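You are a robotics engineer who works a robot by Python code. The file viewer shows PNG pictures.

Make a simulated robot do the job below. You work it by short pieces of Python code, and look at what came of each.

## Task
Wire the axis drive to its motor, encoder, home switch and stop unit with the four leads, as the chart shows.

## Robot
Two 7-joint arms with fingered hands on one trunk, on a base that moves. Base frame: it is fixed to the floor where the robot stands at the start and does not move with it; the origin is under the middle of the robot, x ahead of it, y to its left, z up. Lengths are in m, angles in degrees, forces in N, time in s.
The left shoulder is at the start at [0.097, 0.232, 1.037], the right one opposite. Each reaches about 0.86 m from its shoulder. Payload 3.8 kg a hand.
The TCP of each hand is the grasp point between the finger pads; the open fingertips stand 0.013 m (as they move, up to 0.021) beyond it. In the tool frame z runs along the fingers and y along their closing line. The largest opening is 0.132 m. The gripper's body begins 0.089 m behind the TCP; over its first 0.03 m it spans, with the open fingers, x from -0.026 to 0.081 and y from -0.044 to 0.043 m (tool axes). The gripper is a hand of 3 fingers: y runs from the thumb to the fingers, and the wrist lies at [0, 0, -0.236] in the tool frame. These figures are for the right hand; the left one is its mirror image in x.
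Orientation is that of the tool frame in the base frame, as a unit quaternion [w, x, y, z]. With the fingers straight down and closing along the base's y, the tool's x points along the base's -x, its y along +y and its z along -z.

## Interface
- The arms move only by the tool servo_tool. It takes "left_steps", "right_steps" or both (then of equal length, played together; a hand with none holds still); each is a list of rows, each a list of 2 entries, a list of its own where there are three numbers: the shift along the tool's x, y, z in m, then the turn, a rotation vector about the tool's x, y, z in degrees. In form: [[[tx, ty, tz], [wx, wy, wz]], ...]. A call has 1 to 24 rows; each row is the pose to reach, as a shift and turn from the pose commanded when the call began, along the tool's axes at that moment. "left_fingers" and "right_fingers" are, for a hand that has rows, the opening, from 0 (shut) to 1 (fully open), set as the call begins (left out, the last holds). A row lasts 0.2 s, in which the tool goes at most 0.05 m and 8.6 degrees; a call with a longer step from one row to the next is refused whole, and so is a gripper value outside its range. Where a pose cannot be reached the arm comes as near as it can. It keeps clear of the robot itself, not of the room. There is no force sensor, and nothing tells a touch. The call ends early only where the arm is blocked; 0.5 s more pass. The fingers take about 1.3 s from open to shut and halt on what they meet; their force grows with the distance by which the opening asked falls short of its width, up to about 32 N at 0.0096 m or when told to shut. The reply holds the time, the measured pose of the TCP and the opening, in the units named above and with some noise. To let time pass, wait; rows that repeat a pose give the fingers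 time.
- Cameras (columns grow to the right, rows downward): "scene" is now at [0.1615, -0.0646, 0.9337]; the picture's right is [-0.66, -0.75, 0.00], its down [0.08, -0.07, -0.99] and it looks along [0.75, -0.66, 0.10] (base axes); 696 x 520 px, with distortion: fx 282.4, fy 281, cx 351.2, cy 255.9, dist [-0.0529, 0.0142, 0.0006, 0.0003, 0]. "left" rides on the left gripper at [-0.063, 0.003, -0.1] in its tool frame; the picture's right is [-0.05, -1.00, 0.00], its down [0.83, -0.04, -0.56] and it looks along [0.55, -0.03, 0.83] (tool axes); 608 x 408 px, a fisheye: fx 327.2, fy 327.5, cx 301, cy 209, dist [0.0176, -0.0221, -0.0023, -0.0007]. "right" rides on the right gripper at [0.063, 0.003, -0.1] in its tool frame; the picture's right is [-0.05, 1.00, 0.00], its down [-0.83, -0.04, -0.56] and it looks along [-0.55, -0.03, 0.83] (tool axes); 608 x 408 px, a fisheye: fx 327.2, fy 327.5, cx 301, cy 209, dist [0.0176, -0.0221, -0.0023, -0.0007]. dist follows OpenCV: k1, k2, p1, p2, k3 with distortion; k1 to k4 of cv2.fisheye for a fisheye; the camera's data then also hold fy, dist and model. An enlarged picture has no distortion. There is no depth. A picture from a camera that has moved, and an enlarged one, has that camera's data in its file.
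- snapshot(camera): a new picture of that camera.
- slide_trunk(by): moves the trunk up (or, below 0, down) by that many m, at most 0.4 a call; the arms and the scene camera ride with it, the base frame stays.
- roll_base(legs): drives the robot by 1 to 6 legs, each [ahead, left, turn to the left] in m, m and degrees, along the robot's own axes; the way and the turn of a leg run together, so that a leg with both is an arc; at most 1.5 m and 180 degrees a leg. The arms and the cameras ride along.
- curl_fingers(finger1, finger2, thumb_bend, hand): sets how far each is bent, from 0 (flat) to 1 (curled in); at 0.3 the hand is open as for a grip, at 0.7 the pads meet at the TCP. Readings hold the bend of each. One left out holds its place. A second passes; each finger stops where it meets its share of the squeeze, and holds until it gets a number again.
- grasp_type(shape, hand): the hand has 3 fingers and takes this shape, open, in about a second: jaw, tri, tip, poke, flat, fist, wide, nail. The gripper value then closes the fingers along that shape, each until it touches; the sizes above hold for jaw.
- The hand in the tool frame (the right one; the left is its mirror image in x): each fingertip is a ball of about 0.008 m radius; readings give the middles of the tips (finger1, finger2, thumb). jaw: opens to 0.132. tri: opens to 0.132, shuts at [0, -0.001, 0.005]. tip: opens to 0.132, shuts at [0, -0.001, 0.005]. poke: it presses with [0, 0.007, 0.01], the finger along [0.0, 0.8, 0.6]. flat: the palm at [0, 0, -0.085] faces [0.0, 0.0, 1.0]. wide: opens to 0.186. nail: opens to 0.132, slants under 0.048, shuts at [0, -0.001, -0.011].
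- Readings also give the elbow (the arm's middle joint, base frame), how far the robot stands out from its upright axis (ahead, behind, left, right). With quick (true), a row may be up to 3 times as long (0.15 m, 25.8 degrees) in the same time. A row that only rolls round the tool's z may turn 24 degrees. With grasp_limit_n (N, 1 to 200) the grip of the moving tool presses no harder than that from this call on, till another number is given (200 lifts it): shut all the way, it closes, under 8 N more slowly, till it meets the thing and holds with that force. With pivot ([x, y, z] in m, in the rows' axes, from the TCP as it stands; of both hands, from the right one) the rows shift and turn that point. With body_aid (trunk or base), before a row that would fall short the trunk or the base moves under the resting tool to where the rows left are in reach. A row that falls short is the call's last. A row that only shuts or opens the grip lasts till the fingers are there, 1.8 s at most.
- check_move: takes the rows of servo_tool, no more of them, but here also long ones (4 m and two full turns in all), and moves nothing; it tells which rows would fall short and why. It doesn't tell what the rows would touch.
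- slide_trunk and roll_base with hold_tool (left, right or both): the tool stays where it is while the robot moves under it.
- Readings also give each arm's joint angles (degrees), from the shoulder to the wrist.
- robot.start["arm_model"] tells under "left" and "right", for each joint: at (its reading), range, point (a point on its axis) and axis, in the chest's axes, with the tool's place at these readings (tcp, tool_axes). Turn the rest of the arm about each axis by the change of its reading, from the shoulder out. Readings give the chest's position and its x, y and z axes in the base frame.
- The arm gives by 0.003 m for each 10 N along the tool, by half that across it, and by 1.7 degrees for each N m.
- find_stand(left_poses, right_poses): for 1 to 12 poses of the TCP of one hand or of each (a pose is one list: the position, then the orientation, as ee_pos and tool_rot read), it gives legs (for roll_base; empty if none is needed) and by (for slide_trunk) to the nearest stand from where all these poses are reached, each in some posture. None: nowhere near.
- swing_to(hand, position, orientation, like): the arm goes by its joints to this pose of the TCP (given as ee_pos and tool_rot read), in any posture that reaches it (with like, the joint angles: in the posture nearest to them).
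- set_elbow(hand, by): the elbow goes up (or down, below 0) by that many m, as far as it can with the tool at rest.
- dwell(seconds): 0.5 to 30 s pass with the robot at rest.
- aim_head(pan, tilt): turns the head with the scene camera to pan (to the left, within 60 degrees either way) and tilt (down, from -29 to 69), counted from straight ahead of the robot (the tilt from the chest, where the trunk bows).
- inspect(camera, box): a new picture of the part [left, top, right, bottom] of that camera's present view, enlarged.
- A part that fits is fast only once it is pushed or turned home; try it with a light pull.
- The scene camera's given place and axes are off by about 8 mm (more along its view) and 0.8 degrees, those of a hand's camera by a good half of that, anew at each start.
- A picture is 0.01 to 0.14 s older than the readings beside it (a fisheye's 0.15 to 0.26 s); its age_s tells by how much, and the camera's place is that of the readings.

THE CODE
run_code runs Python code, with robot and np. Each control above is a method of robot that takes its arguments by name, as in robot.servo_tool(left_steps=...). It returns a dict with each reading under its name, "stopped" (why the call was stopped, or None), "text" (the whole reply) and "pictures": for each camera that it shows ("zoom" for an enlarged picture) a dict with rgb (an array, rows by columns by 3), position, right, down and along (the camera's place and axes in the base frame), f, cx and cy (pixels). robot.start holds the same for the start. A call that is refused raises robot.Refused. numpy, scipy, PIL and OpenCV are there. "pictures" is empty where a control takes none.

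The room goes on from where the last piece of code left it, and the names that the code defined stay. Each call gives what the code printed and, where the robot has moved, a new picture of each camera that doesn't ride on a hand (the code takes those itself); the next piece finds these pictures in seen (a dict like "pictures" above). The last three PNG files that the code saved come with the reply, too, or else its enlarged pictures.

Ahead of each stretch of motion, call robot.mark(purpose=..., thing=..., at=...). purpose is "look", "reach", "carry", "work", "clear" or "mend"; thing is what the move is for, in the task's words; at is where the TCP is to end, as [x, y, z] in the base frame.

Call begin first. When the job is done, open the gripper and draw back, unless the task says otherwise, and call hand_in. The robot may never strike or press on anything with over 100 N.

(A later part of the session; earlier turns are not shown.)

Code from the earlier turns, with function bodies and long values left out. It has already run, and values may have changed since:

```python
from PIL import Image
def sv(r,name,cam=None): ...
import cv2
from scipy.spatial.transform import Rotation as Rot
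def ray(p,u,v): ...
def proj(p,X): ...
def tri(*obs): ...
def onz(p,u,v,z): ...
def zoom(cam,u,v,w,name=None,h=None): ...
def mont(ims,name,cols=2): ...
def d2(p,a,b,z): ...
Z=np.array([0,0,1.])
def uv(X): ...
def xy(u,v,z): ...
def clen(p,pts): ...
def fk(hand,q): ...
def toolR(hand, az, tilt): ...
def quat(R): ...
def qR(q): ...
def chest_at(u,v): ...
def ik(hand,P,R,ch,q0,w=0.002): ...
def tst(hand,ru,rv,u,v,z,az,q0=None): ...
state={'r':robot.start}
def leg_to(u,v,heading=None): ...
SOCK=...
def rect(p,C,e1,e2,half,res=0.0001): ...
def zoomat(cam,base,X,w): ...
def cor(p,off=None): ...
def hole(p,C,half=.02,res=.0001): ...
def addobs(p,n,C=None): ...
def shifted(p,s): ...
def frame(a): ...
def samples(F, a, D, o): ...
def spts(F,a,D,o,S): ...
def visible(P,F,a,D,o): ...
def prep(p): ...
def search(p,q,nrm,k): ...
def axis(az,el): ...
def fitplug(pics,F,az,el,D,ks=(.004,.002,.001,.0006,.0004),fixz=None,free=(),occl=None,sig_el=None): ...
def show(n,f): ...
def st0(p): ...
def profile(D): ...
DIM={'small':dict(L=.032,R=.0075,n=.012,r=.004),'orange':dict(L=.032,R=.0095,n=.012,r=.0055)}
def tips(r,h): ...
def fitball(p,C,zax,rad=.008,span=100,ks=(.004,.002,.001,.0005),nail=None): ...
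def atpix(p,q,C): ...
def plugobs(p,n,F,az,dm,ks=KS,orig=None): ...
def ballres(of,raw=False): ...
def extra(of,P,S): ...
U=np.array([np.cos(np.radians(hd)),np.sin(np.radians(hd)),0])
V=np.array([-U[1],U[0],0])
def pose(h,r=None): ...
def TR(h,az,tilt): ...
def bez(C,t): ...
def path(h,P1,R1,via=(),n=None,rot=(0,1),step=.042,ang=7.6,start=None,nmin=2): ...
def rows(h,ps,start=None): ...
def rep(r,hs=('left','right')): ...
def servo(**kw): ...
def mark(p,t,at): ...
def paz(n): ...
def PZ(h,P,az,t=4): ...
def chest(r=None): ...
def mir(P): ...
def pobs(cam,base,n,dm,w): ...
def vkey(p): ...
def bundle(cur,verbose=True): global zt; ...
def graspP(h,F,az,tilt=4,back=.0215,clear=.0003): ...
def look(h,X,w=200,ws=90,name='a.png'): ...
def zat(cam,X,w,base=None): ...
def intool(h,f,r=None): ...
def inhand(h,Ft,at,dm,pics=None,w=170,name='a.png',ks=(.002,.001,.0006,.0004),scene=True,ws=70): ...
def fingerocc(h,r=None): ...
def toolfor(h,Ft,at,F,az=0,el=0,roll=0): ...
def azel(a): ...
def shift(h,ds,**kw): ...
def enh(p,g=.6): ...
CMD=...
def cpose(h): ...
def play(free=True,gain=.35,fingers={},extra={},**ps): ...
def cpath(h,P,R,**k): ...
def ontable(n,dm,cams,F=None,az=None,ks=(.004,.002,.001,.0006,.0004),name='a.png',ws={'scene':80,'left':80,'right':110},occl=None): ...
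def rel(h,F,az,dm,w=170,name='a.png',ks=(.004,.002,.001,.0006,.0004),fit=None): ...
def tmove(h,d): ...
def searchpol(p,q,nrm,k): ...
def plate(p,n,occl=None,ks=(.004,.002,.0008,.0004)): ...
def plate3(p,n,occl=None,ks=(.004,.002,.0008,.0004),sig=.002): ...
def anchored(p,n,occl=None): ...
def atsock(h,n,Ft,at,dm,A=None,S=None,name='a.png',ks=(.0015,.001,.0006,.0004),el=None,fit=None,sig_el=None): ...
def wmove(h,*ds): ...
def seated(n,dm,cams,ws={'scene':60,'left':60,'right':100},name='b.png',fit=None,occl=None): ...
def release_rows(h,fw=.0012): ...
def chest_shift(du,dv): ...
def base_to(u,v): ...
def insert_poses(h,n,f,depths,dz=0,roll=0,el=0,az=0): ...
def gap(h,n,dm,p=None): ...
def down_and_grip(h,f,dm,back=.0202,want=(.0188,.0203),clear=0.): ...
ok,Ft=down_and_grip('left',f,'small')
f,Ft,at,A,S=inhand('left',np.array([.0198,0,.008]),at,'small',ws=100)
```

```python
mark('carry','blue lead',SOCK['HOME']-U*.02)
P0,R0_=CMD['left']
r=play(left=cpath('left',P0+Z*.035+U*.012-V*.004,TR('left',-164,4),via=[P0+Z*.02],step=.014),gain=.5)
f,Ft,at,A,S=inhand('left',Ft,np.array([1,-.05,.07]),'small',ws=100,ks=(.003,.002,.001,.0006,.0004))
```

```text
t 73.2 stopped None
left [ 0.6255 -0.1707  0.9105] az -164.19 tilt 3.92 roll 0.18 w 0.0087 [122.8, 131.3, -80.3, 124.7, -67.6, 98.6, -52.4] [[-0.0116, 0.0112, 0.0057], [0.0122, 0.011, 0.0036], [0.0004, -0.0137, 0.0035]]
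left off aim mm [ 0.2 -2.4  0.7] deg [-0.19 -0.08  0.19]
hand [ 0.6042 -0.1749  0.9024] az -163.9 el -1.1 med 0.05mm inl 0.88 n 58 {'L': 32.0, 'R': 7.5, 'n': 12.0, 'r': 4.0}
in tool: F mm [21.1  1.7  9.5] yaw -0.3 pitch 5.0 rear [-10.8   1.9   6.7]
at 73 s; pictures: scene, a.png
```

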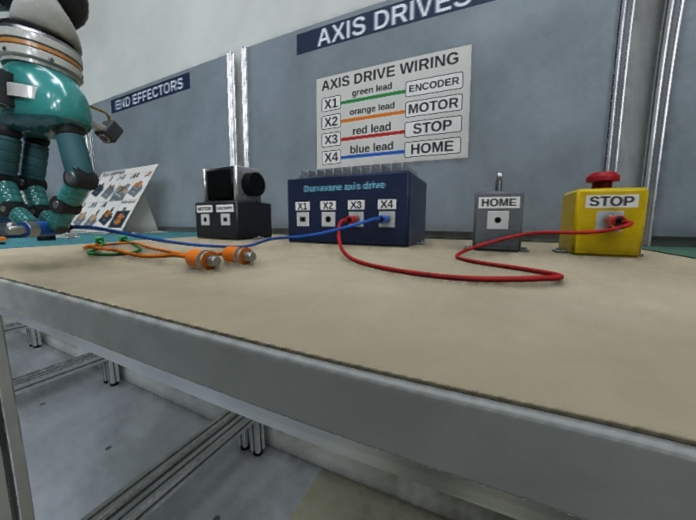

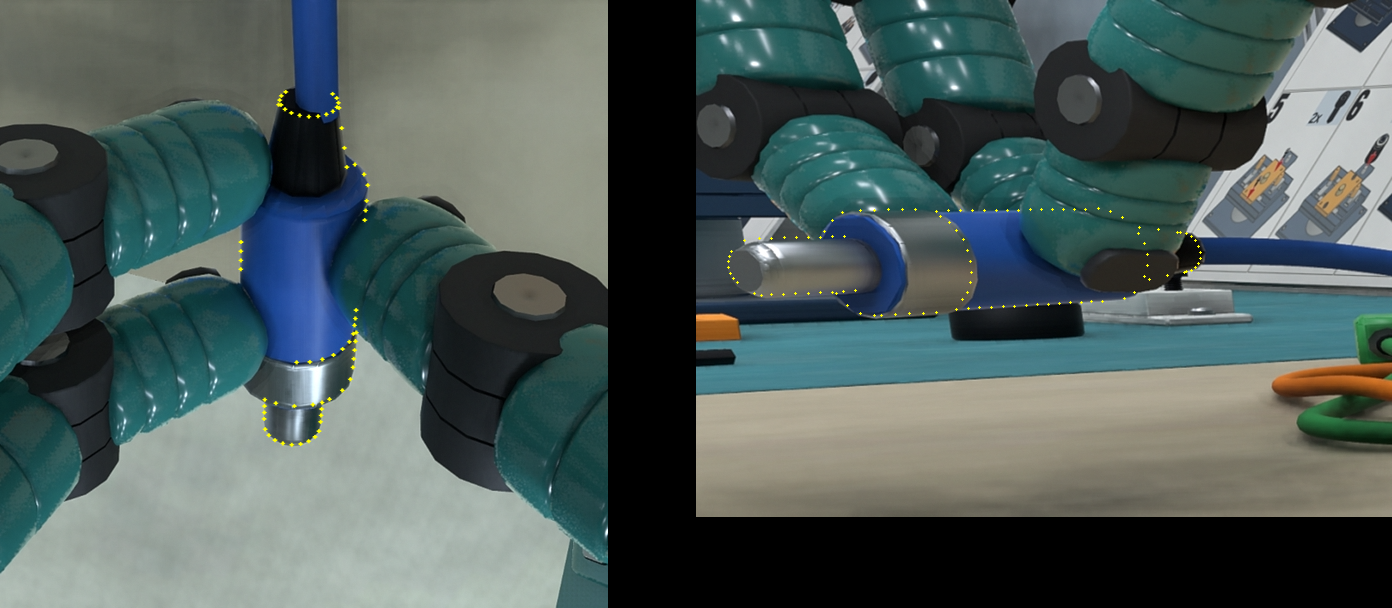

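```python
Ft=np.array([.0215,0.001,.0097]);at=np.array([1,-np.tan(np.radians(2)),np.tan(np.radians(5))]);at/=np.linalg.norm(at)
P,R=toolfor('left',Ft,at,SOCK['HOME']-U*.023);P0=CMD['left'][0]
ps=cpath('left',P,R,via=[xy(.66,-.24,1.04),xy(.70,-.56,1.04),P-U*.13+Z*.02],rot=(0.0,.97),step=.04,ang=8.4);print(len(ps))
q=np.array(state['r']['left_joint angles'])
for i,(P_,R_) in enumerate(ps):
    q,e,a_,el=ik('left',P_,R_,chest(),q)
    if i%4==0 or i==len(ps)-1: print(np.round(q),round(e,4),uv(P_),azel(R_[:,0]))
c=robot.check_move(left_steps=rows('left',ps,CMD['left']));print(c['text'])
if 'every row is in reach' in c['text']:
    r=play(left=ps)
    f,Ft,at,A,S=atsock('left','HOME',Ft,at,'small',ks=(.0025,.0015,.001,.0006,.0004))
```

```text
22
[123. 130. -79. 124. -67. 100. -49.] 0.0 [ 0.6277 -0.1745  0.9185] (np.float64(-161.4123352410238), np.float64(3.9618085540732895))
[127. 116. -66. 124. -56. 106.   3.] 0.0 [ 0.6553 -0.2663  0.9827] (np.float64(-130.22209852512916), np.float64(4.069630412467619))
[134.  94. -65. 123. -54. 102.  59.] 0.0 [ 0.6916 -0.3844  1.0044] (np.float64(-96.67728368988386), np.float64(4.3185620702874274))
[140.  72. -73. 114. -62.  95. 103.] 0.0 [ 0.745  -0.4972  0.9934] (np.float64(-63.12026897994303), np.float64(4.623623669180773))
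[140.  53. -82.  95. -70.  90. 133.] 0.0 [ 0.8298 -0.5801  0.9554] (np.float64(-29.549144249344188), np.float64(4.883129137929677))
[138.  38. -88.  64. -74.  89. 143.] 0.0 [ 0.9351 -0.6036  0.9205] (np.float64(-1.9923955416702264), np.float64(4.999999999999998))
[137.  37. -88.  62. -74.  89. 141.] 0.0 [ 0.9426 -0.6037  0.9193] (np.float64(-1.9923955416702264), np.float64(4.999999999999998))
every row is in reach
left fingertips at the last pose, as now bent (base frame): [[0.601, -0.938, 0.912], [0.623, -0.948, 0.916], [0.622, -0.921, 0.916]]
t 78.0 stopped None
left [ 0.945  -0.604   0.9203] az -2.32 tilt 4.81 roll -0.06 w 0.0073 [137.0, 36.4, -87.2, 60.4, -74.6, 90.2, 140.5] [[-0.0116, 0.0112, 0.0057], [0.0127, 0.0097, 0.0039], [0.0004, -0.0133, 0.0053]]
left off aim mm [ 2.5 -0.3  1. ] deg [ 0.04 -0.19  0.32]
left plate seen off by mm [-0.2 -0.1  1.3] inl 0.95
scene plate seen off by mm [ 0.4 -0.6  0.2] inl 0.97
both [ 0.9656 -0.6044  0.9098] az -1.5 el -1.0 med 0.10mm inl 0.79 n 95 {'L': 32.0, 'R': 7.5, 'n': 12.0, 'r': 4.0}
in tool: F mm [19.5 -0.2 10.9] yaw -0.8 pitch 5.8 rear [-12.3   0.2   7.7]
tip-socket mm [-10.22   0.67  -1.93]
at 78 s; pictures: scene, a.png
```

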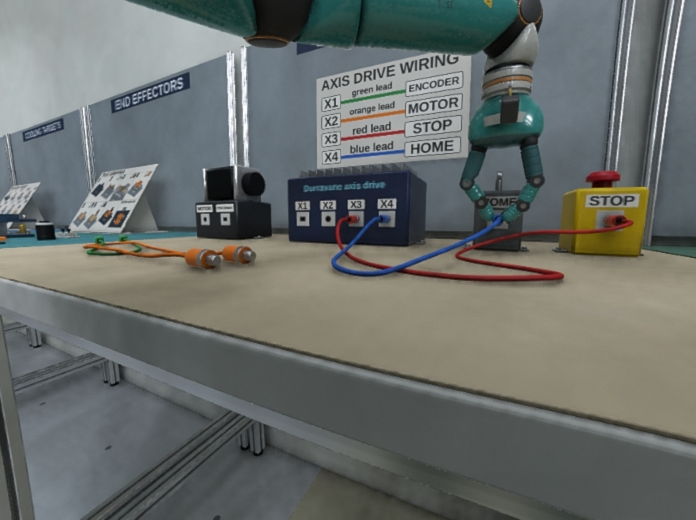

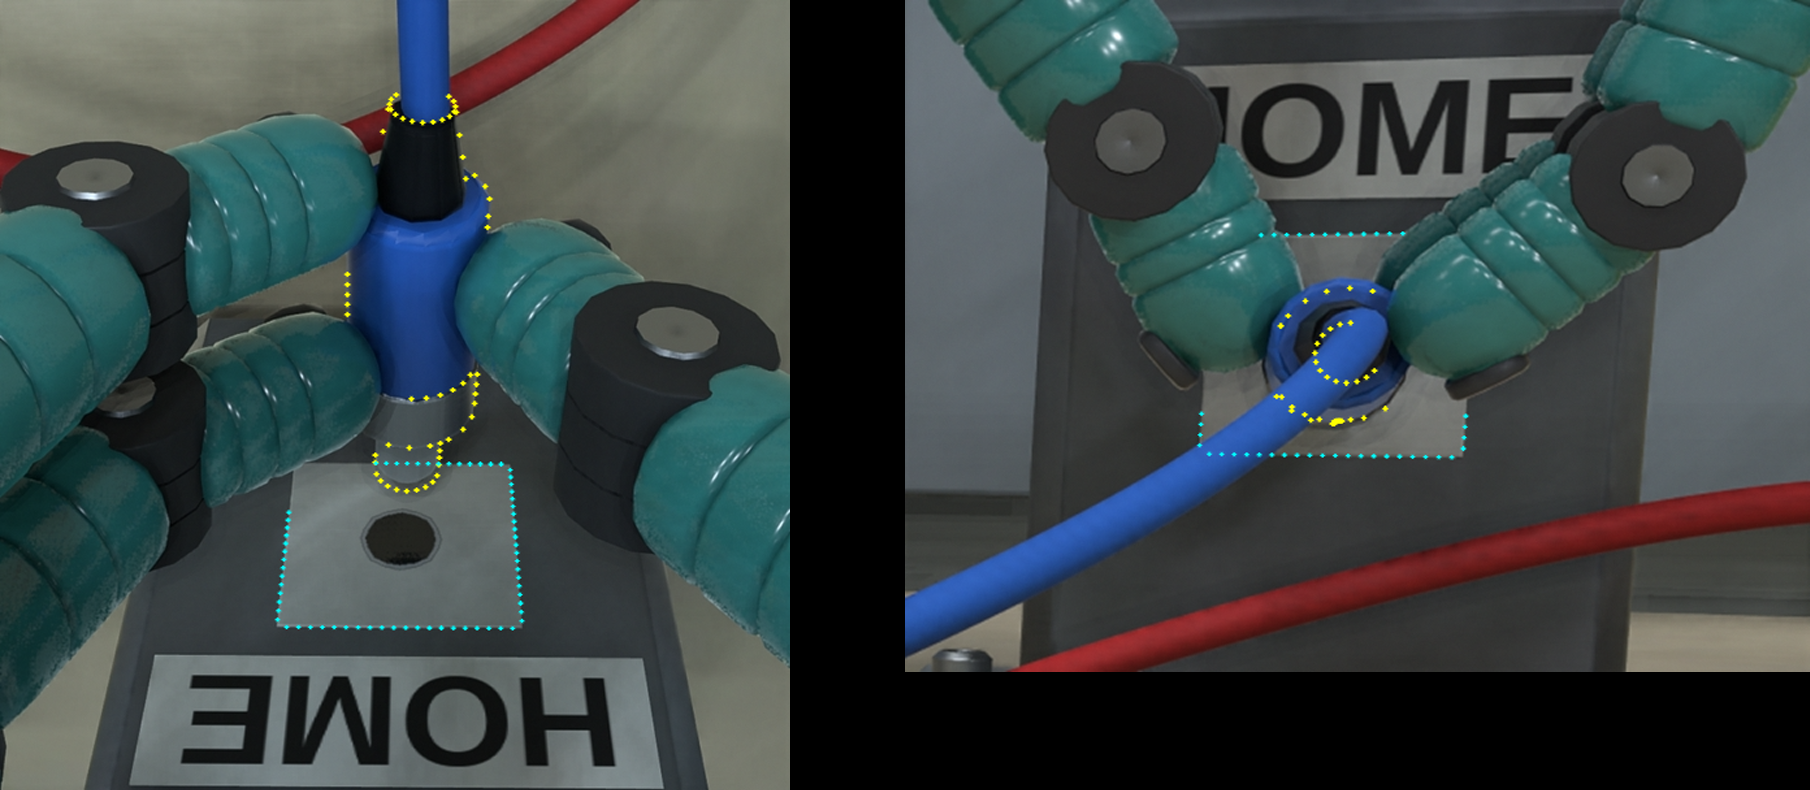

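```python
def atsock3(h,n,Ft,at,dm,pics,name='a.png',ks=(.0015,.001,.0006,.0004),el=None,fit=None,sig_el=None,dF=(0,0,0)):
    P,R=pose(h);F=P+R@Ft;a=R@at;oc=fingerocc(h)
    Aa=anchored(pics[0],n,oc);x=Aa['x'];oc2=lambda P_,o:oc(P_+x,o+x);al=[Aa]+[anchored(p,n,oc2) for p in pics[1:]];az_,el_=azel(a)
    f=(fit or fitplug)(al,F-x+xy(*dF),az_,el_ if el is None else el,DIM[dm],ks=ks,occl=oc2,sig_el=sig_el);show('all',f);Ft,at=intool(h,dict(F=f['F']+x,a=f['a']))
    print('tip-socket mm',np.round(uv(f['F']+f['a']*.012-SOCK[n])*1000,2))
    for im,p in zip(f['ims'],al):
        for w in p['pts']: cv2.circle(im,(int(round(w[0]*8)),int(round(w[1]*8))),9,(0,255,255),-1,cv2.LINE_AA,3)
    mont(f['ims'],name,3);f['Ft']=Ft;f['at']=at;return f
Rz=zat('right',SOCK['HOME']-U*.025,70)
f=atsock3('left','HOME',Ft,at,'small',[A,S,Rz],el=-3,ks=(.001,.0006,.0004))
```

```text
left plate seen off by mm [-0.2 -0.1  1.3] inl 0.95
scene plate seen off by mm [ 0.4 -0.6  0.2] inl 0.97
right plate seen off by mm [ 2.  -0.7  1.3] inl 1.00
all [ 0.9655 -0.6043  0.9091] az -1.1 el -4.2 med 0.15mm inl 0.65 n 98 {'L': 32.0, 'R': 7.5, 'n': 12.0, 'r': 4.0}
in tool: F mm [19.4 -0.4 11.5] yaw -1.2 pitch 9.0 rear [-12.2   0.3   6.5]
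tip-socket mm [-10.31   0.92  -3.25]
at 78 s; pictures: none, as the robot has not moved
```

View /workdir/runs/start0/a.png

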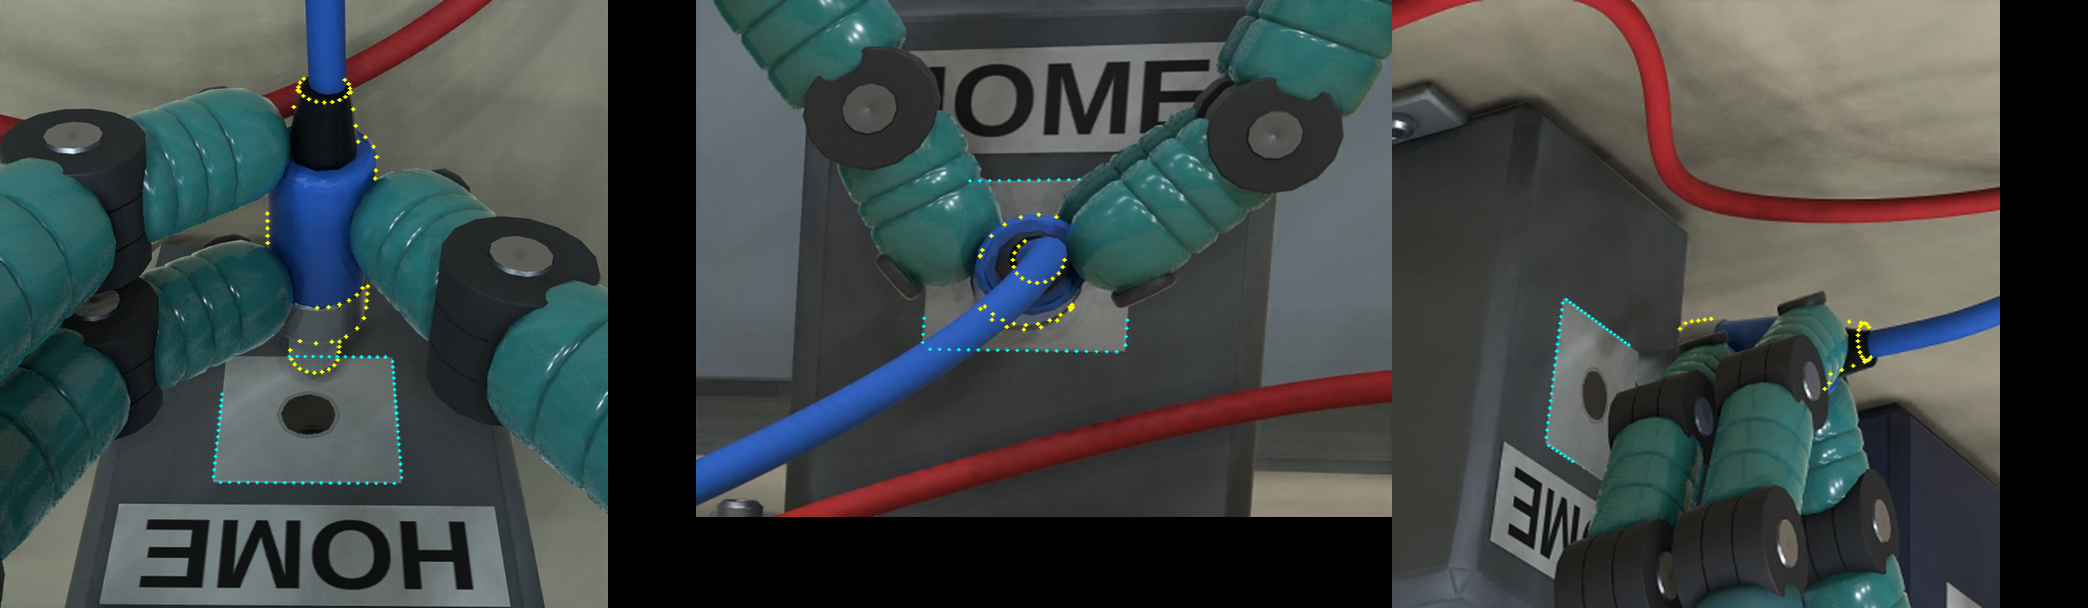

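```python
S2=zat('scene',f['F']-U*.02,34);R2_=zat('right',f['F']-U*.014,50);A2=zat('left',f['F']-U*.012,130)
f=atsock3('left','HOME',Ft,at,'small',[A2,S2,R2_],el=-3,ks=(.001,.0006,.0004),dF=(-.0012,0,.0003),name='b.png')
mont([enh(dict(rgb=i),.55) for i in f['ims']]+[enh(p,.55) for p in(A2,S2,R2_)],'a.png',3)
```

```text
left plate seen off by mm [-0.1 -0.   1.4] inl 1.00
scene plate seen off by mm [ 0.5 -0.6  0.1] inl 0.97
right plate seen off by mm [ 2.2 -0.5  1.2] inl 1.00
all [ 0.9643 -0.6045  0.9097] az -1.4 el -2.7 med 0.12mm inl 0.66 n 98 {'L': 32.0, 'R': 7.5, 'n': 12.0, 'r': 4.0}
in tool: F mm [18.3 -0.2 10.7] yaw -0.9 pitch 7.5 rear [-13.5   0.3   6.6]
tip-socket mm [-11.52   0.68  -2.38]
at 78 s; pictures: none, as the robot has not moved
```

View /workdir/runs/start0/a.png

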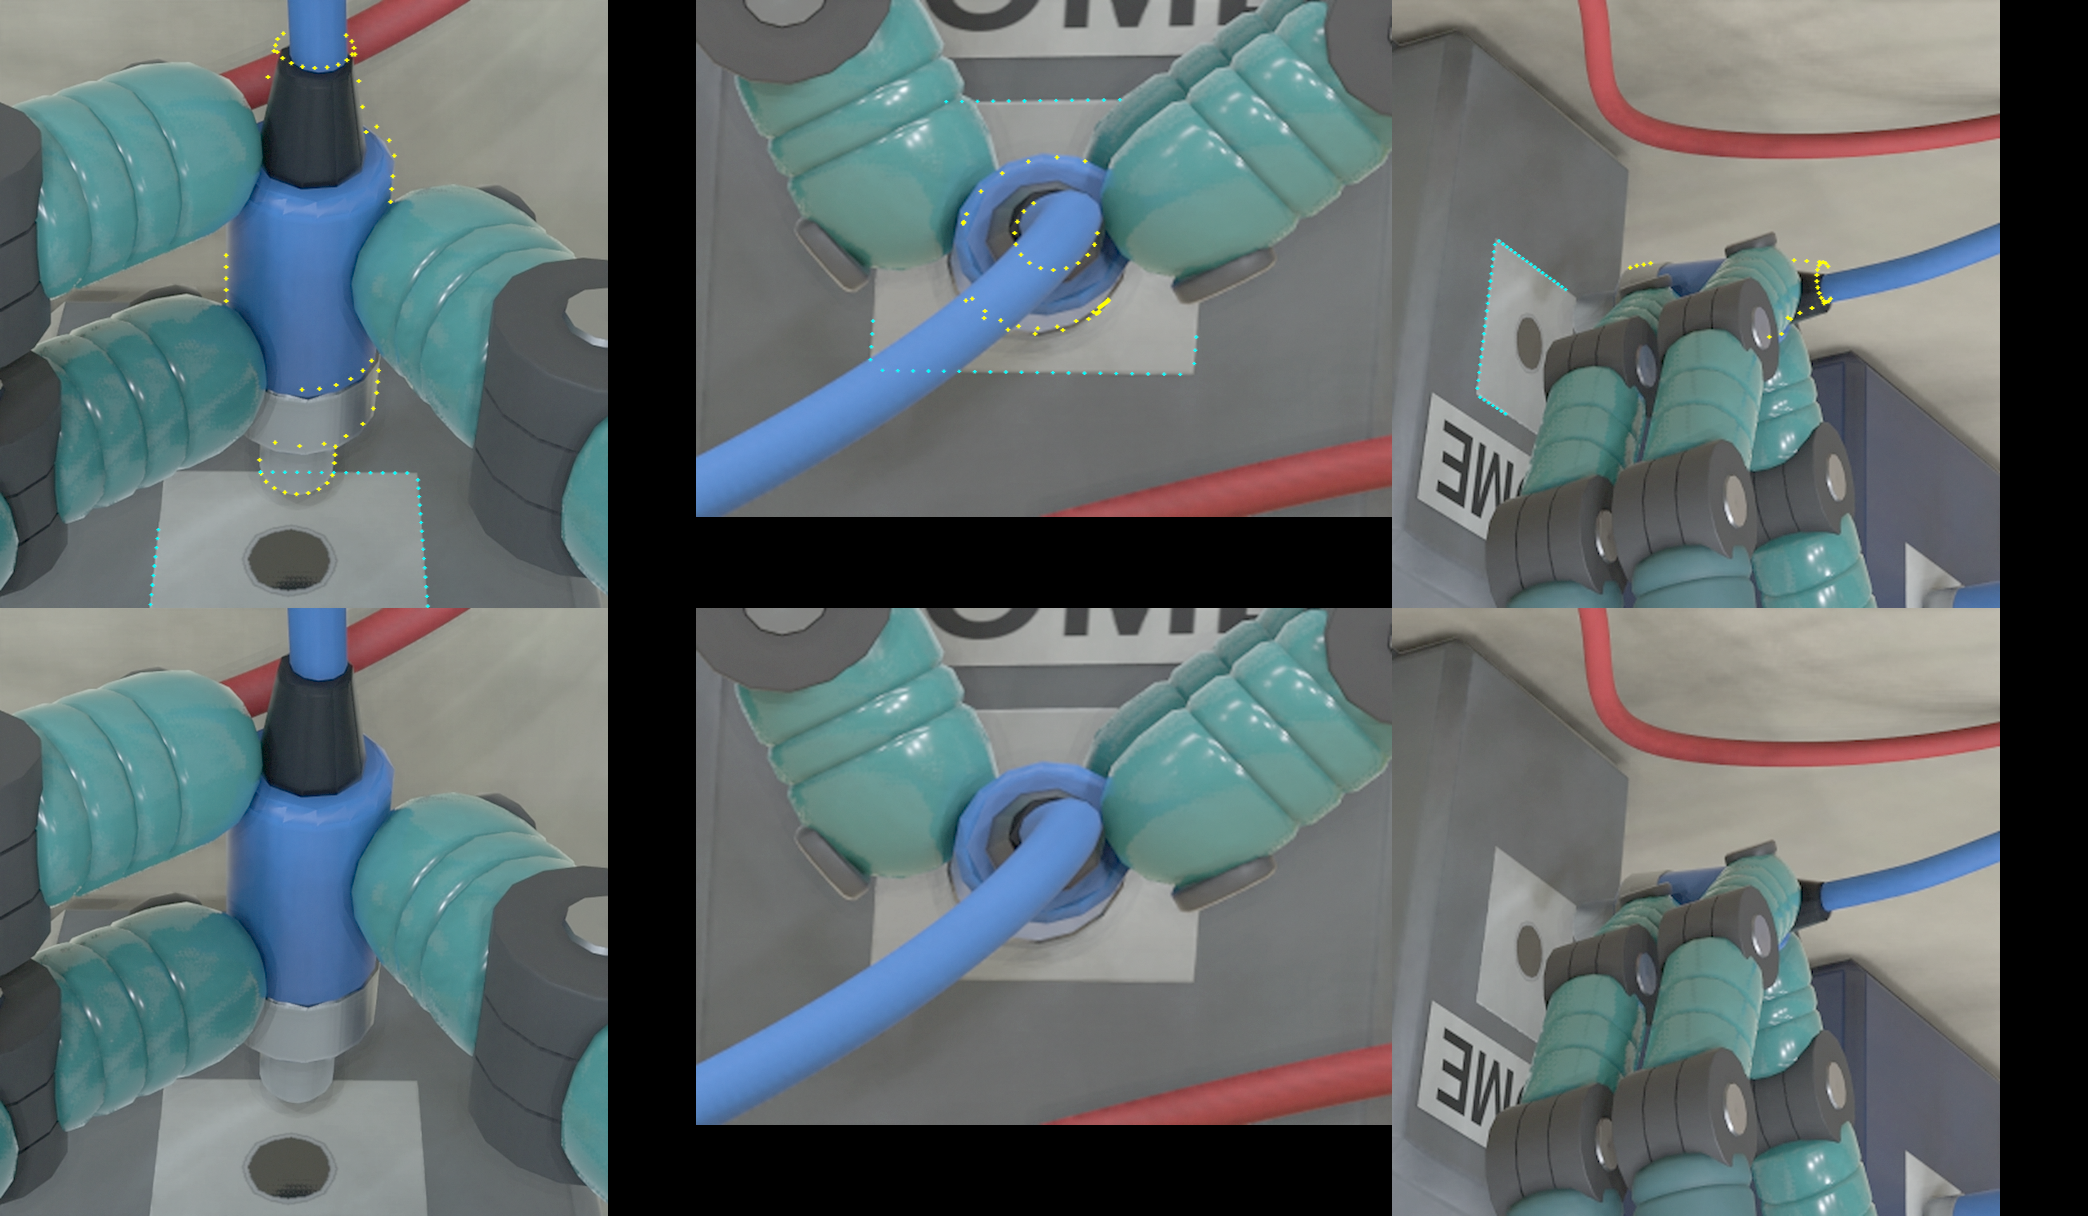

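```python
Pm,Rm=pose('left');x=xy(-.0001,0,.0013)
f['F']=xy(.9650,-.6044,.9094);f['a']=axis(np.radians(-1.3),np.radians(-3.5));f['Ft']=Rm.T@(f['F']+x-Pm);f['at']=Rm.T@f['a']
ps=insert_poses('left','HOME',f,[-.007,-.004],el=0,az=-.3)
r=play(left=ps,free=False)
S2=zat('scene',SOCK['HOME']-U*.03,40);R2_=zat('right',SOCK['HOME']-U*.028,54);A2=zat('left',SOCK['HOME']-U*.022,160)
f=atsock3('left','HOME',f['Ft'],f['at'],'small',[A2,S2,R2_],ks=(.001,.0006,.0004),name='b.png')
mont([enh(dict(rgb=i),.6) for i in f['ims']],'a.png',3)
```

```text
t 78.6 stopped None
left [ 0.9499 -0.6054  0.9202] az -1.05 tilt 8.37 roll 0.14 w 0.0073 [137.4, 37.7, -87.7, 64.0, -76.9, 87.3, 143.8] [[-0.0116, 0.0112, 0.0057], [0.0127, 0.0097, 0.0039], [0.0004, -0.0133, 0.0053]]
left off aim mm [ 0.2 -0.4 -0.3] deg [-0.23 -0.06 -0.07]
left plate seen off by mm [ 0.  -0.3 -0.6] inl 1.00
scene plate seen off by mm [ 0.8 -0.8 -0.1] inl 1.00
right plate seen off by mm [ 2.5 -1.2  0.6] inl 1.00
all [ 0.9701 -0.6042  0.9114] az 1.1 el -0.4 med 0.14mm inl 0.64 n 89 {'L': 32.0, 'R': 7.5, 'n': 12.0, 'r': 4.0}
in tool: F mm [18.7 -1.3 12.3] yaw -2.2 pitch 8.8 rear [-12.9  -0.1   7.4]
tip-socket mm [-5.65  1.41 -0.25]
at 79 s; pictures: scene
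```

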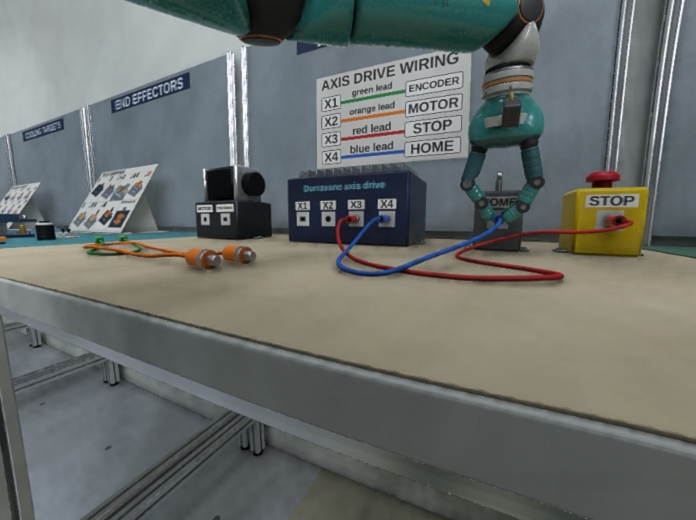

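View /workdir/runs/start0/a.png

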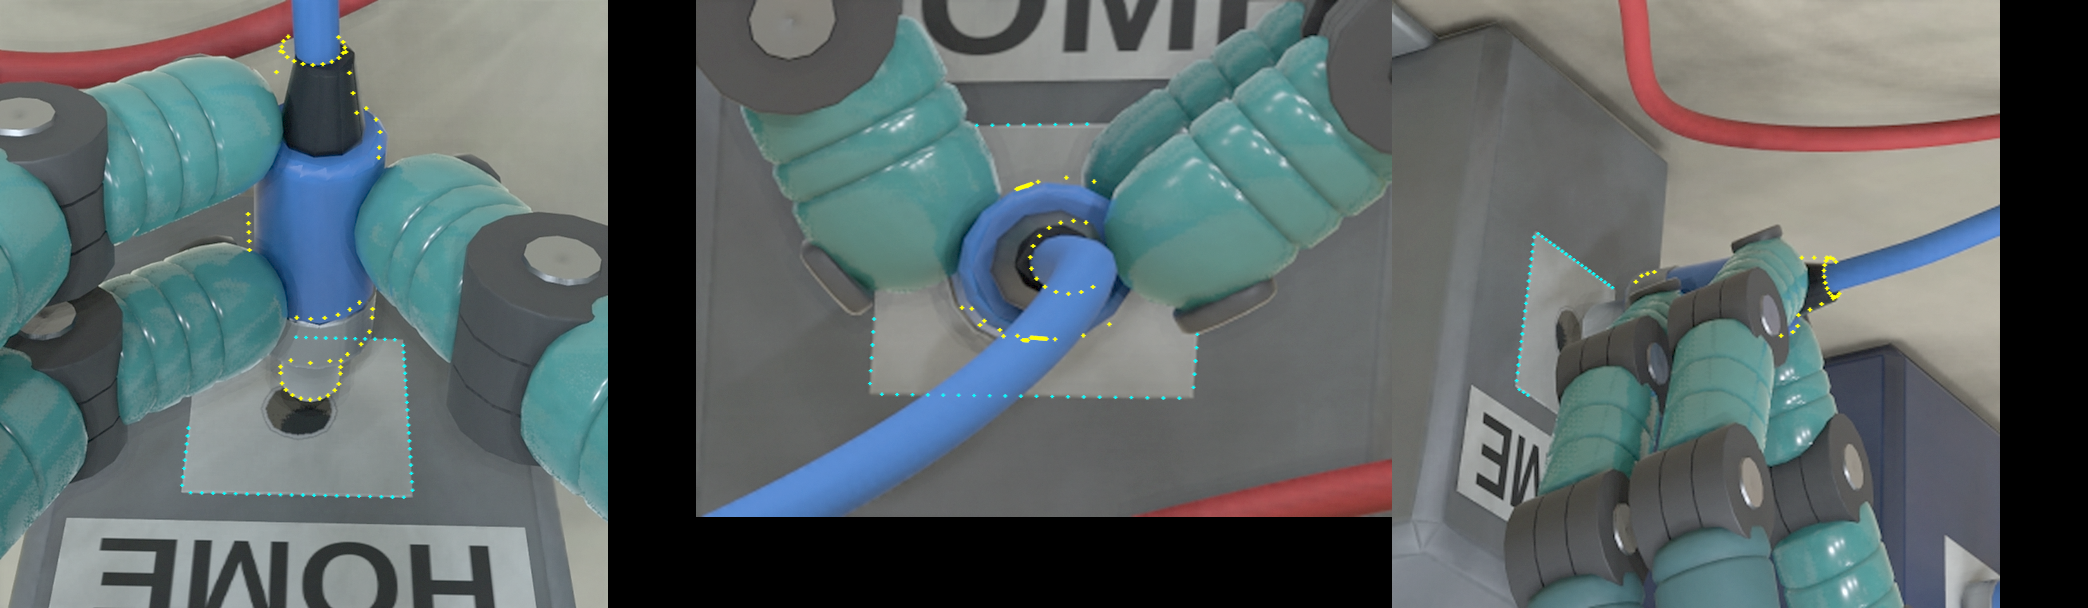

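```python
Pm,Rm=pose('left');x=xy(0,-.0003,-.0006)
f['F']=SOCK['HOME']+xy(-.0175,.0007,-.0003);f['a']=axis(np.radians(-.3),np.radians(-.5));f['Ft']=Rm.T@(f['F']+x-Pm);f['at']=Rm.T@f['a']
ps=insert_poses('left','HOME',f,[-.003,.001,.005,.010,.0135,.016,.0175,.0175],el=-.5,az=-.3)
mark('work','blue lead',ps[-1][0]-U*.005)
r=play(left=ps,free=False)
g1,p1=gap('left','HOME','small');Rz=zat('right',SOCK['HOME']-U*.015,54);S2=zat('scene',SOCK['HOME']-U*.03,40);mont([enh(p1),enh(Rz),enh(S2)],'a.png',3)
```

```text
t 80.3 stopped None
left [ 0.9689 -0.6064  0.9233] az -1.16 tilt 8.14 roll 0.18 w 0.0061 [137.0, 34.1, -87.7, 55.1, -76.9, 88.3, 138.5] [[-0.0124, 0.0094, 0.0052], [0.0118, 0.0078, 0.0047], [0.0002, -0.0111, 0.0027]]
left off aim mm [-3.8 -0.7  2.4] deg [-0.29 -0.29  0.04]
gap mm 9.13 (plate edge off -1.7)
at 80 s; pictures: scene
```

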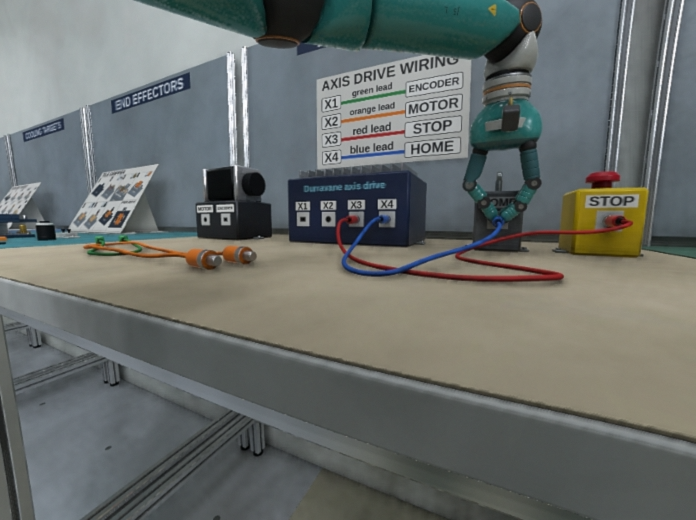

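View /workdir/runs/start0/a.png

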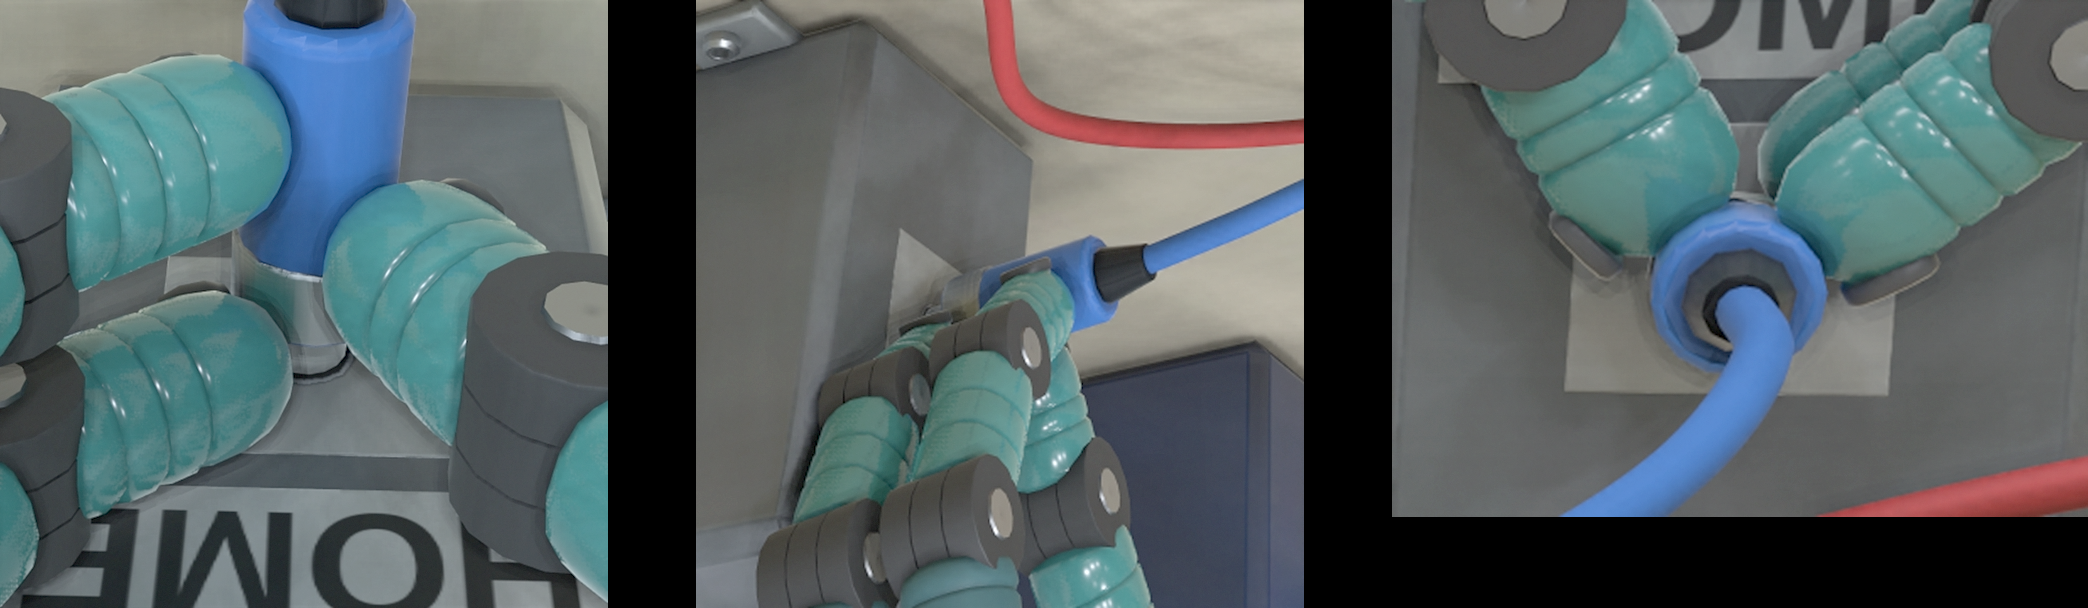

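```python
A2=zat('left',SOCK['HOME']-U*.028,170);R2_=zat('right',SOCK['HOME']-U*.025,54)
Pm,Rm=pose('left');F0=SOCK['HOME']+xy(-.0085,0,-.0015);a0=axis(0,np.radians(6))
f=atsock3('left','HOME',Rm.T@(F0-Pm),Rm.T@a0,'small',[A2,S2,R2_],ks=(.002,.001,.0006,.0004),name='b.png')
mont([enh(dict(rgb=i),.6) for i in f['ims']],'c.png',3);print(uv(tips(r,'left')[0]-SOCK['HOME'])*1000)
Image.open('c.png').resize((1800,524)).save('a.png')
```

```text
left plate seen off by mm [-1.3  0.2 -0.5] inl 0.96
scene plate seen off by mm [ 0.2 -0.6  0.1] inl 0.97
right plate seen off by mm [ 2.1 -1.   1. ] inl 1.00
all [ 0.9813 -0.6054  0.9111] az -2.3 el 6.2 med 0.09mm inl 0.76 n 143 {'L': 32.0, 'R': 7.5, 'n': 12.0, 'r': 4.0}
in tool: F mm [ 9.2 -1.5 14.2] yaw 1.1 pitch 1.9 rear [-22.8  -2.1  13.1]
tip-socket mm [ 5.43 -0.46  0.87]
[[-30.6144 -10.1602   4.9193]
 [ -6.7011  -9.0412   8.8377]
 [-18.0748  10.0986   9.1143]]
at 80 s; pictures: a.png
```

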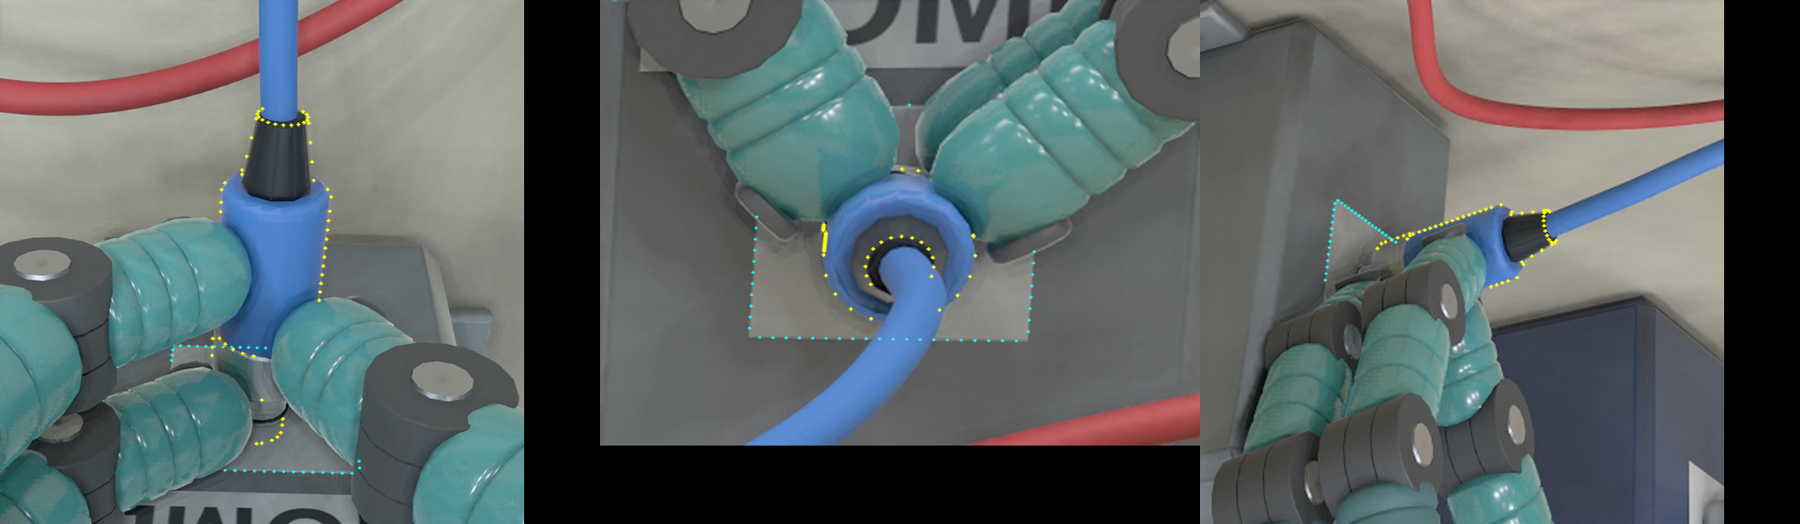

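```python
Pm,Rm=pose('left');x=xy(-.0013,.0002,-.0005)
atw=np.array([np.cos(np.radians(6)),0,np.sin(np.radians(6))]);Ftw=np.array([.0205,0,.0052])
P,R=toolfor('left',Ftw,atw,f['F']+x+xy(0,0,-.0003),az=-1.5,el=6);print(uv(P),uv(CMD['left'][0]))
P0,R0_=CMD['left'];mark('mend','blue lead',P)
Rh=R0_@Rot.from_rotvec(Rot.from_matrix(R0_.T@R).as_rotvec()*.5).as_matrix()
ps=[(P0,R0_),(P0-U*.002,R0_),(P0-U*.008+Z*.001,R0_),(P+Z*.005+U*.001,Rh),(P,R)]
r=play(left=ps,fingers={'left':.19},free=False)
A2=zat('left',SOCK['HOME']-U*.028,190);R2_=zat('right',SOCK['HOME']-U*.025,54);S2=zat('scene',SOCK['HOME']-U*.03,48)
Pm,Rm=pose('left')
f=atsock3('left','HOME',Rm.T@(f['F']-Pm),Rm.T@f['a'],'small',[A2,S2,R2_],ks=(.003,.002,.001,.0006,.0004),name='b.png')
mont([enh(dict(rgb=i),.6) for i in f['ims']],'c.png',3);print(uv(tips(r,'left')[0]-SOCK['HOME'])*1000)
Image.open('c.png').resize((1800,524)).save('a.png')
```

```text
[ 0.9589 -0.6047  0.9111] [ 0.9726 -0.6057  0.9209]
t 82.6 stopped None
left [ 0.9565 -0.6031  0.9108] az -1.46 tilt 11.97 roll 0.36 w 0.0249 [136.6, 39.4, -88.4, 68.1, -80.1, 83.3, 145.7] [[-0.0113, 0.021, 0.0048], [0.0118, 0.0208, 0.0048], [-0.0001, -0.022, 0.0041]]
left off aim mm [-2.4  1.6 -0.3] deg [-0.35 -0.03 -0.04]
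left plate seen off by mm [-2.6 -0.2  0.6] inl 1.00
scene plate seen off by mm [ 1.1 -0.5  0.2] inl 0.98
code48:14: RuntimeWarning: Mean of empty slice.
  return x,proj(pc,C+P+x),(np.abs(fn(x))<2).mean()
numpy/_core/_methods.py:144: RuntimeWarning: invalid value encountered in scalar divide
  ret = ret.dtype.type(ret / rcount)
right plate seen off by mm [0. 0. 0.] inl nan
all [ 0.9814 -0.6052  0.9107] az -1.9 el 5.2 med 0.09mm inl 0.72 n 181 {'L': 32.0, 'R': 7.5, 'n': 12.0, 'r': 4.0}
in tool: F mm [22.1  1.7  4.2] yaw 0.4 pitch 6.8 rear [-9.7  1.5  0.5]
tip-socket mm [ 5.58 -0.16  0.27]
[[-41.9292 -18.4021  -7.6149]
 [-19.3334 -18.7768  -2.8256]
 [-29.9714  24.3112  -4.8742]]
at 83 s; pictures: scene, a.png
```

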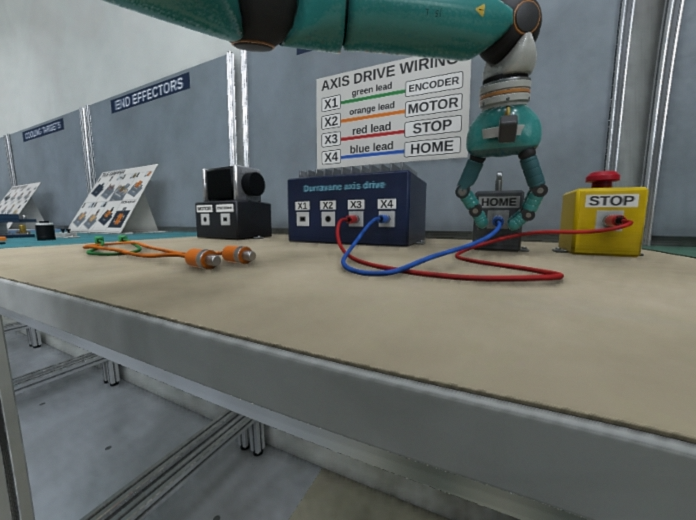

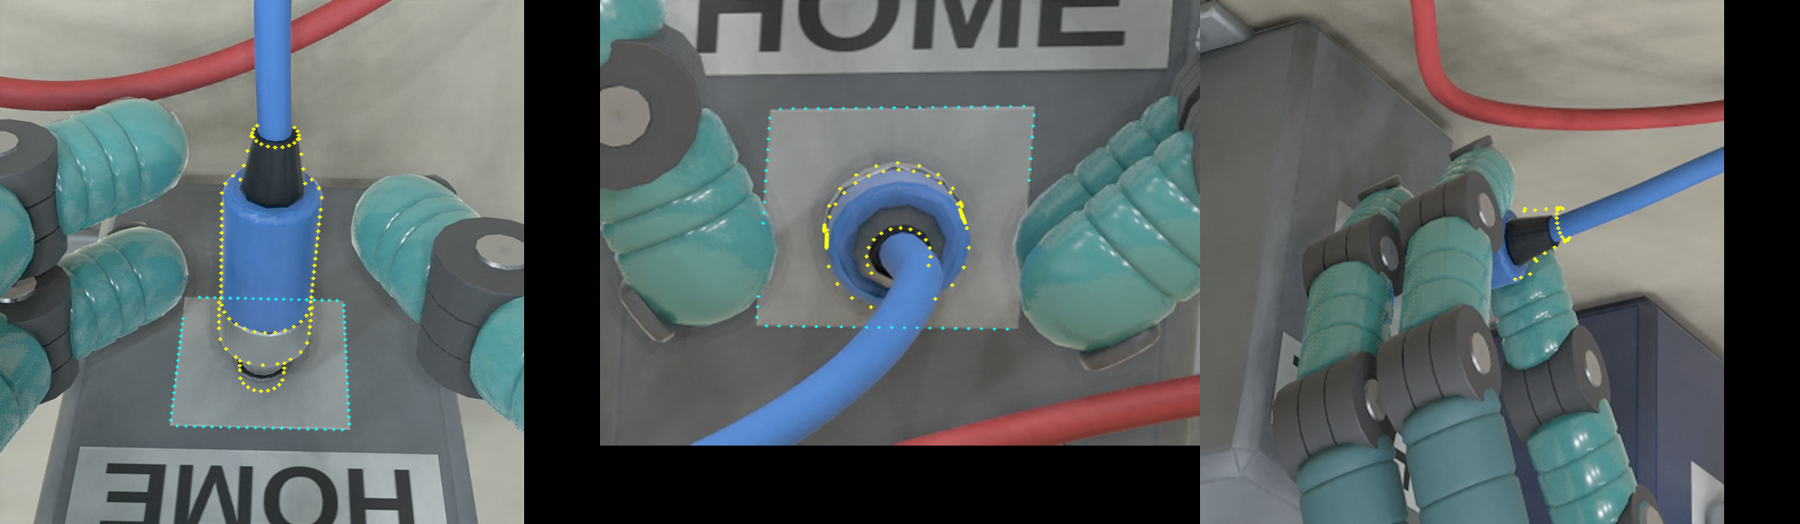

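```python
r=play(left=tmove('left',[.0022,.0015,-.0024]),free=False)
r=play(left=tmove('left',[0,0,0]),fingers={'left':0},free=False)
A2=zat('left',SOCK['HOME']-U*.028,190);S2=zat('scene',SOCK['HOME']-U*.03,48)
Pm,Rm=pose('left')
f=atsock3('left','HOME',Rm.T@(f['F']-U*.002-Pm),Rm.T@f['a'],'small',[A2,S2],ks=(.003,.002,.001,.0006,.0004),name='b.png')
mont([enh(dict(rgb=i),.6) for i in f['ims']],'a.png',2)
```

```text
t 83.1 stopped None
left [ 0.9587 -0.6057  0.9133] az -1.45 tilt 11.86 roll 0.38 w 0.0249 [136.7, 39.0, -88.3, 67.3, -79.9, 83.6, 145.4] [[-0.0113, 0.021, 0.0048], [0.0118, 0.0208, 0.0048], [-0.0001, -0.022, 0.0041]]
left off aim mm [-1.8  0.5 -0.6] deg [-0.38 -0.14 -0.04]
t 84.6 stopped None
left [ 0.9585 -0.6057  0.9131] az -1.57 tilt 11.86 roll 0.37 w 0.0098 [136.7, 38.9, -88.3, 67.2, -79.9, 83.6, 145.2] [[-0.0121, 0.011, 0.0052], [0.0128, 0.012, 0.0048], [0.0004, -0.0125, 0.0046]]
left off aim mm [-2.   0.5 -0.8] deg [-0.39 -0.14  0.07]
left plate seen off by mm [-1.2  0.  -0.1] inl 0.98
scene plate seen off by mm [0.8 0.4 0.1] inl 1.00
all [ 0.9815 -0.6054  0.9097] az 0.5 el -0.4 med 0.09mm inl 0.75 n 106 {'L': 32.0, 'R': 7.5, 'n': 12.0, 'r': 4.0}
in tool: F mm [20.7 -1.   7.9] yaw -2.2 pitch 12.2 rear [-10.6   0.3   1.1]
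tip-socket mm [ 5.77  0.14 -1.87]
at 85 s; pictures: scene, a.png
```

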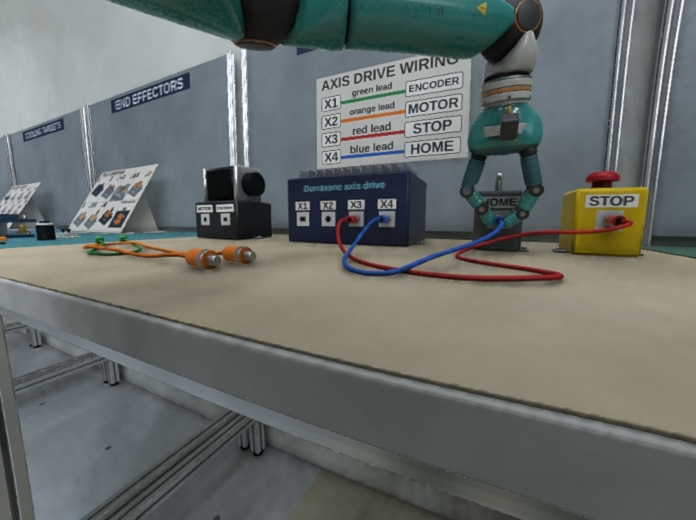

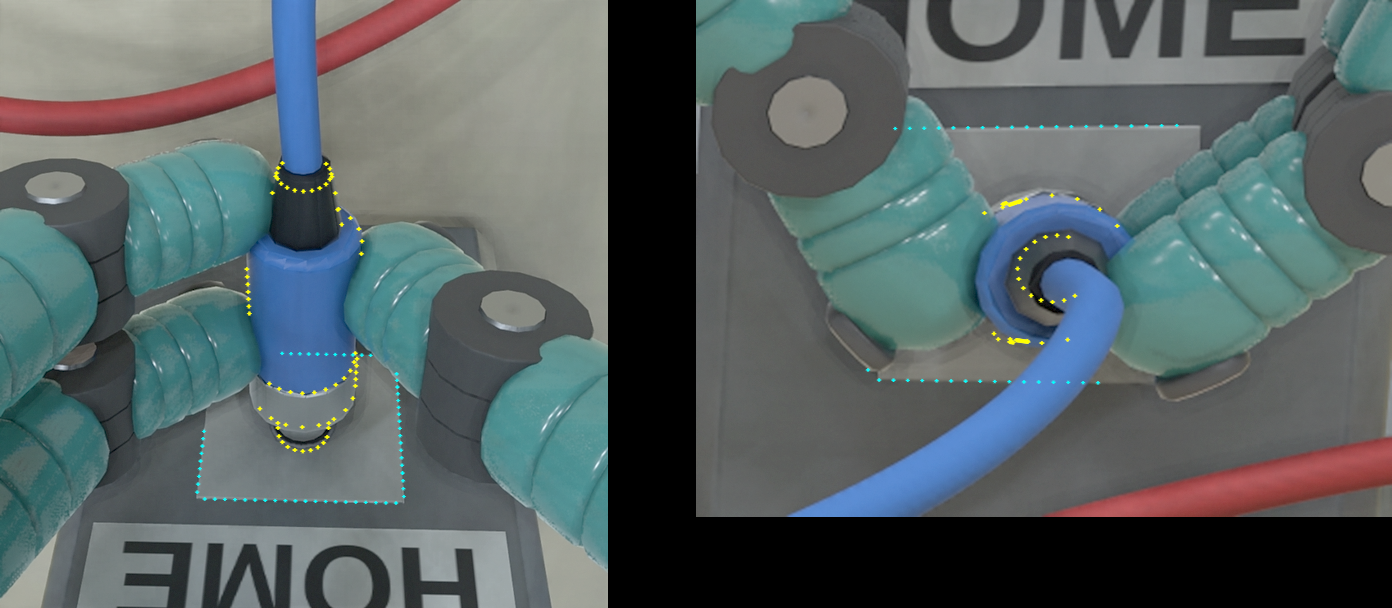

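```python
Pm,Rm=pose('left');x=xy(-.0012,0,-.0001)
f['a']=axis(np.radians(.3),np.radians(3.2));f['F']=SOCK['HOME']+xy(.0057,0,.0002)-f['a']*.012;f['Ft']=Rm.T@(f['F']+x-Pm);f['at']=Rm.T@f['a']
ps=insert_poses('left','HOME',f,[.006,.009,.0125,.015,.017,.017],el=0,az=0)
mark('work','blue lead',ps[-1][0]-U*.005)
r=play(left=ps,free=False)
g1,p1=gap('left','HOME','small');Rz=zat('right',SOCK['HOME']-U*.015,54);S2=zat('scene',SOCK['HOME']-U*.03,40);mont([enh(p1),enh(Rz),enh(S2)],'c.png',3);Image.open('c.png').resize((1800,524)).save('a.png')
```

```text
t 86.0 stopped None
left [ 0.9656 -0.6048  0.9139] az -1.87 tilt 8.54 roll 0.28 w 0.0094 [136.3, 35.4, -87.7, 58.4, -77.5, 87.0, 139.6] [[-0.0121, 0.011, 0.0052], [0.0128, 0.012, 0.0048], [0.001, -0.0136, 0.0032]]
left off aim mm [-6.3  1.2 -1.7] deg [-0.2  -0.27  0.09]
gap mm 1.03 (plate edge off -0.7)
at 86 s; pictures: scene, a.png
```

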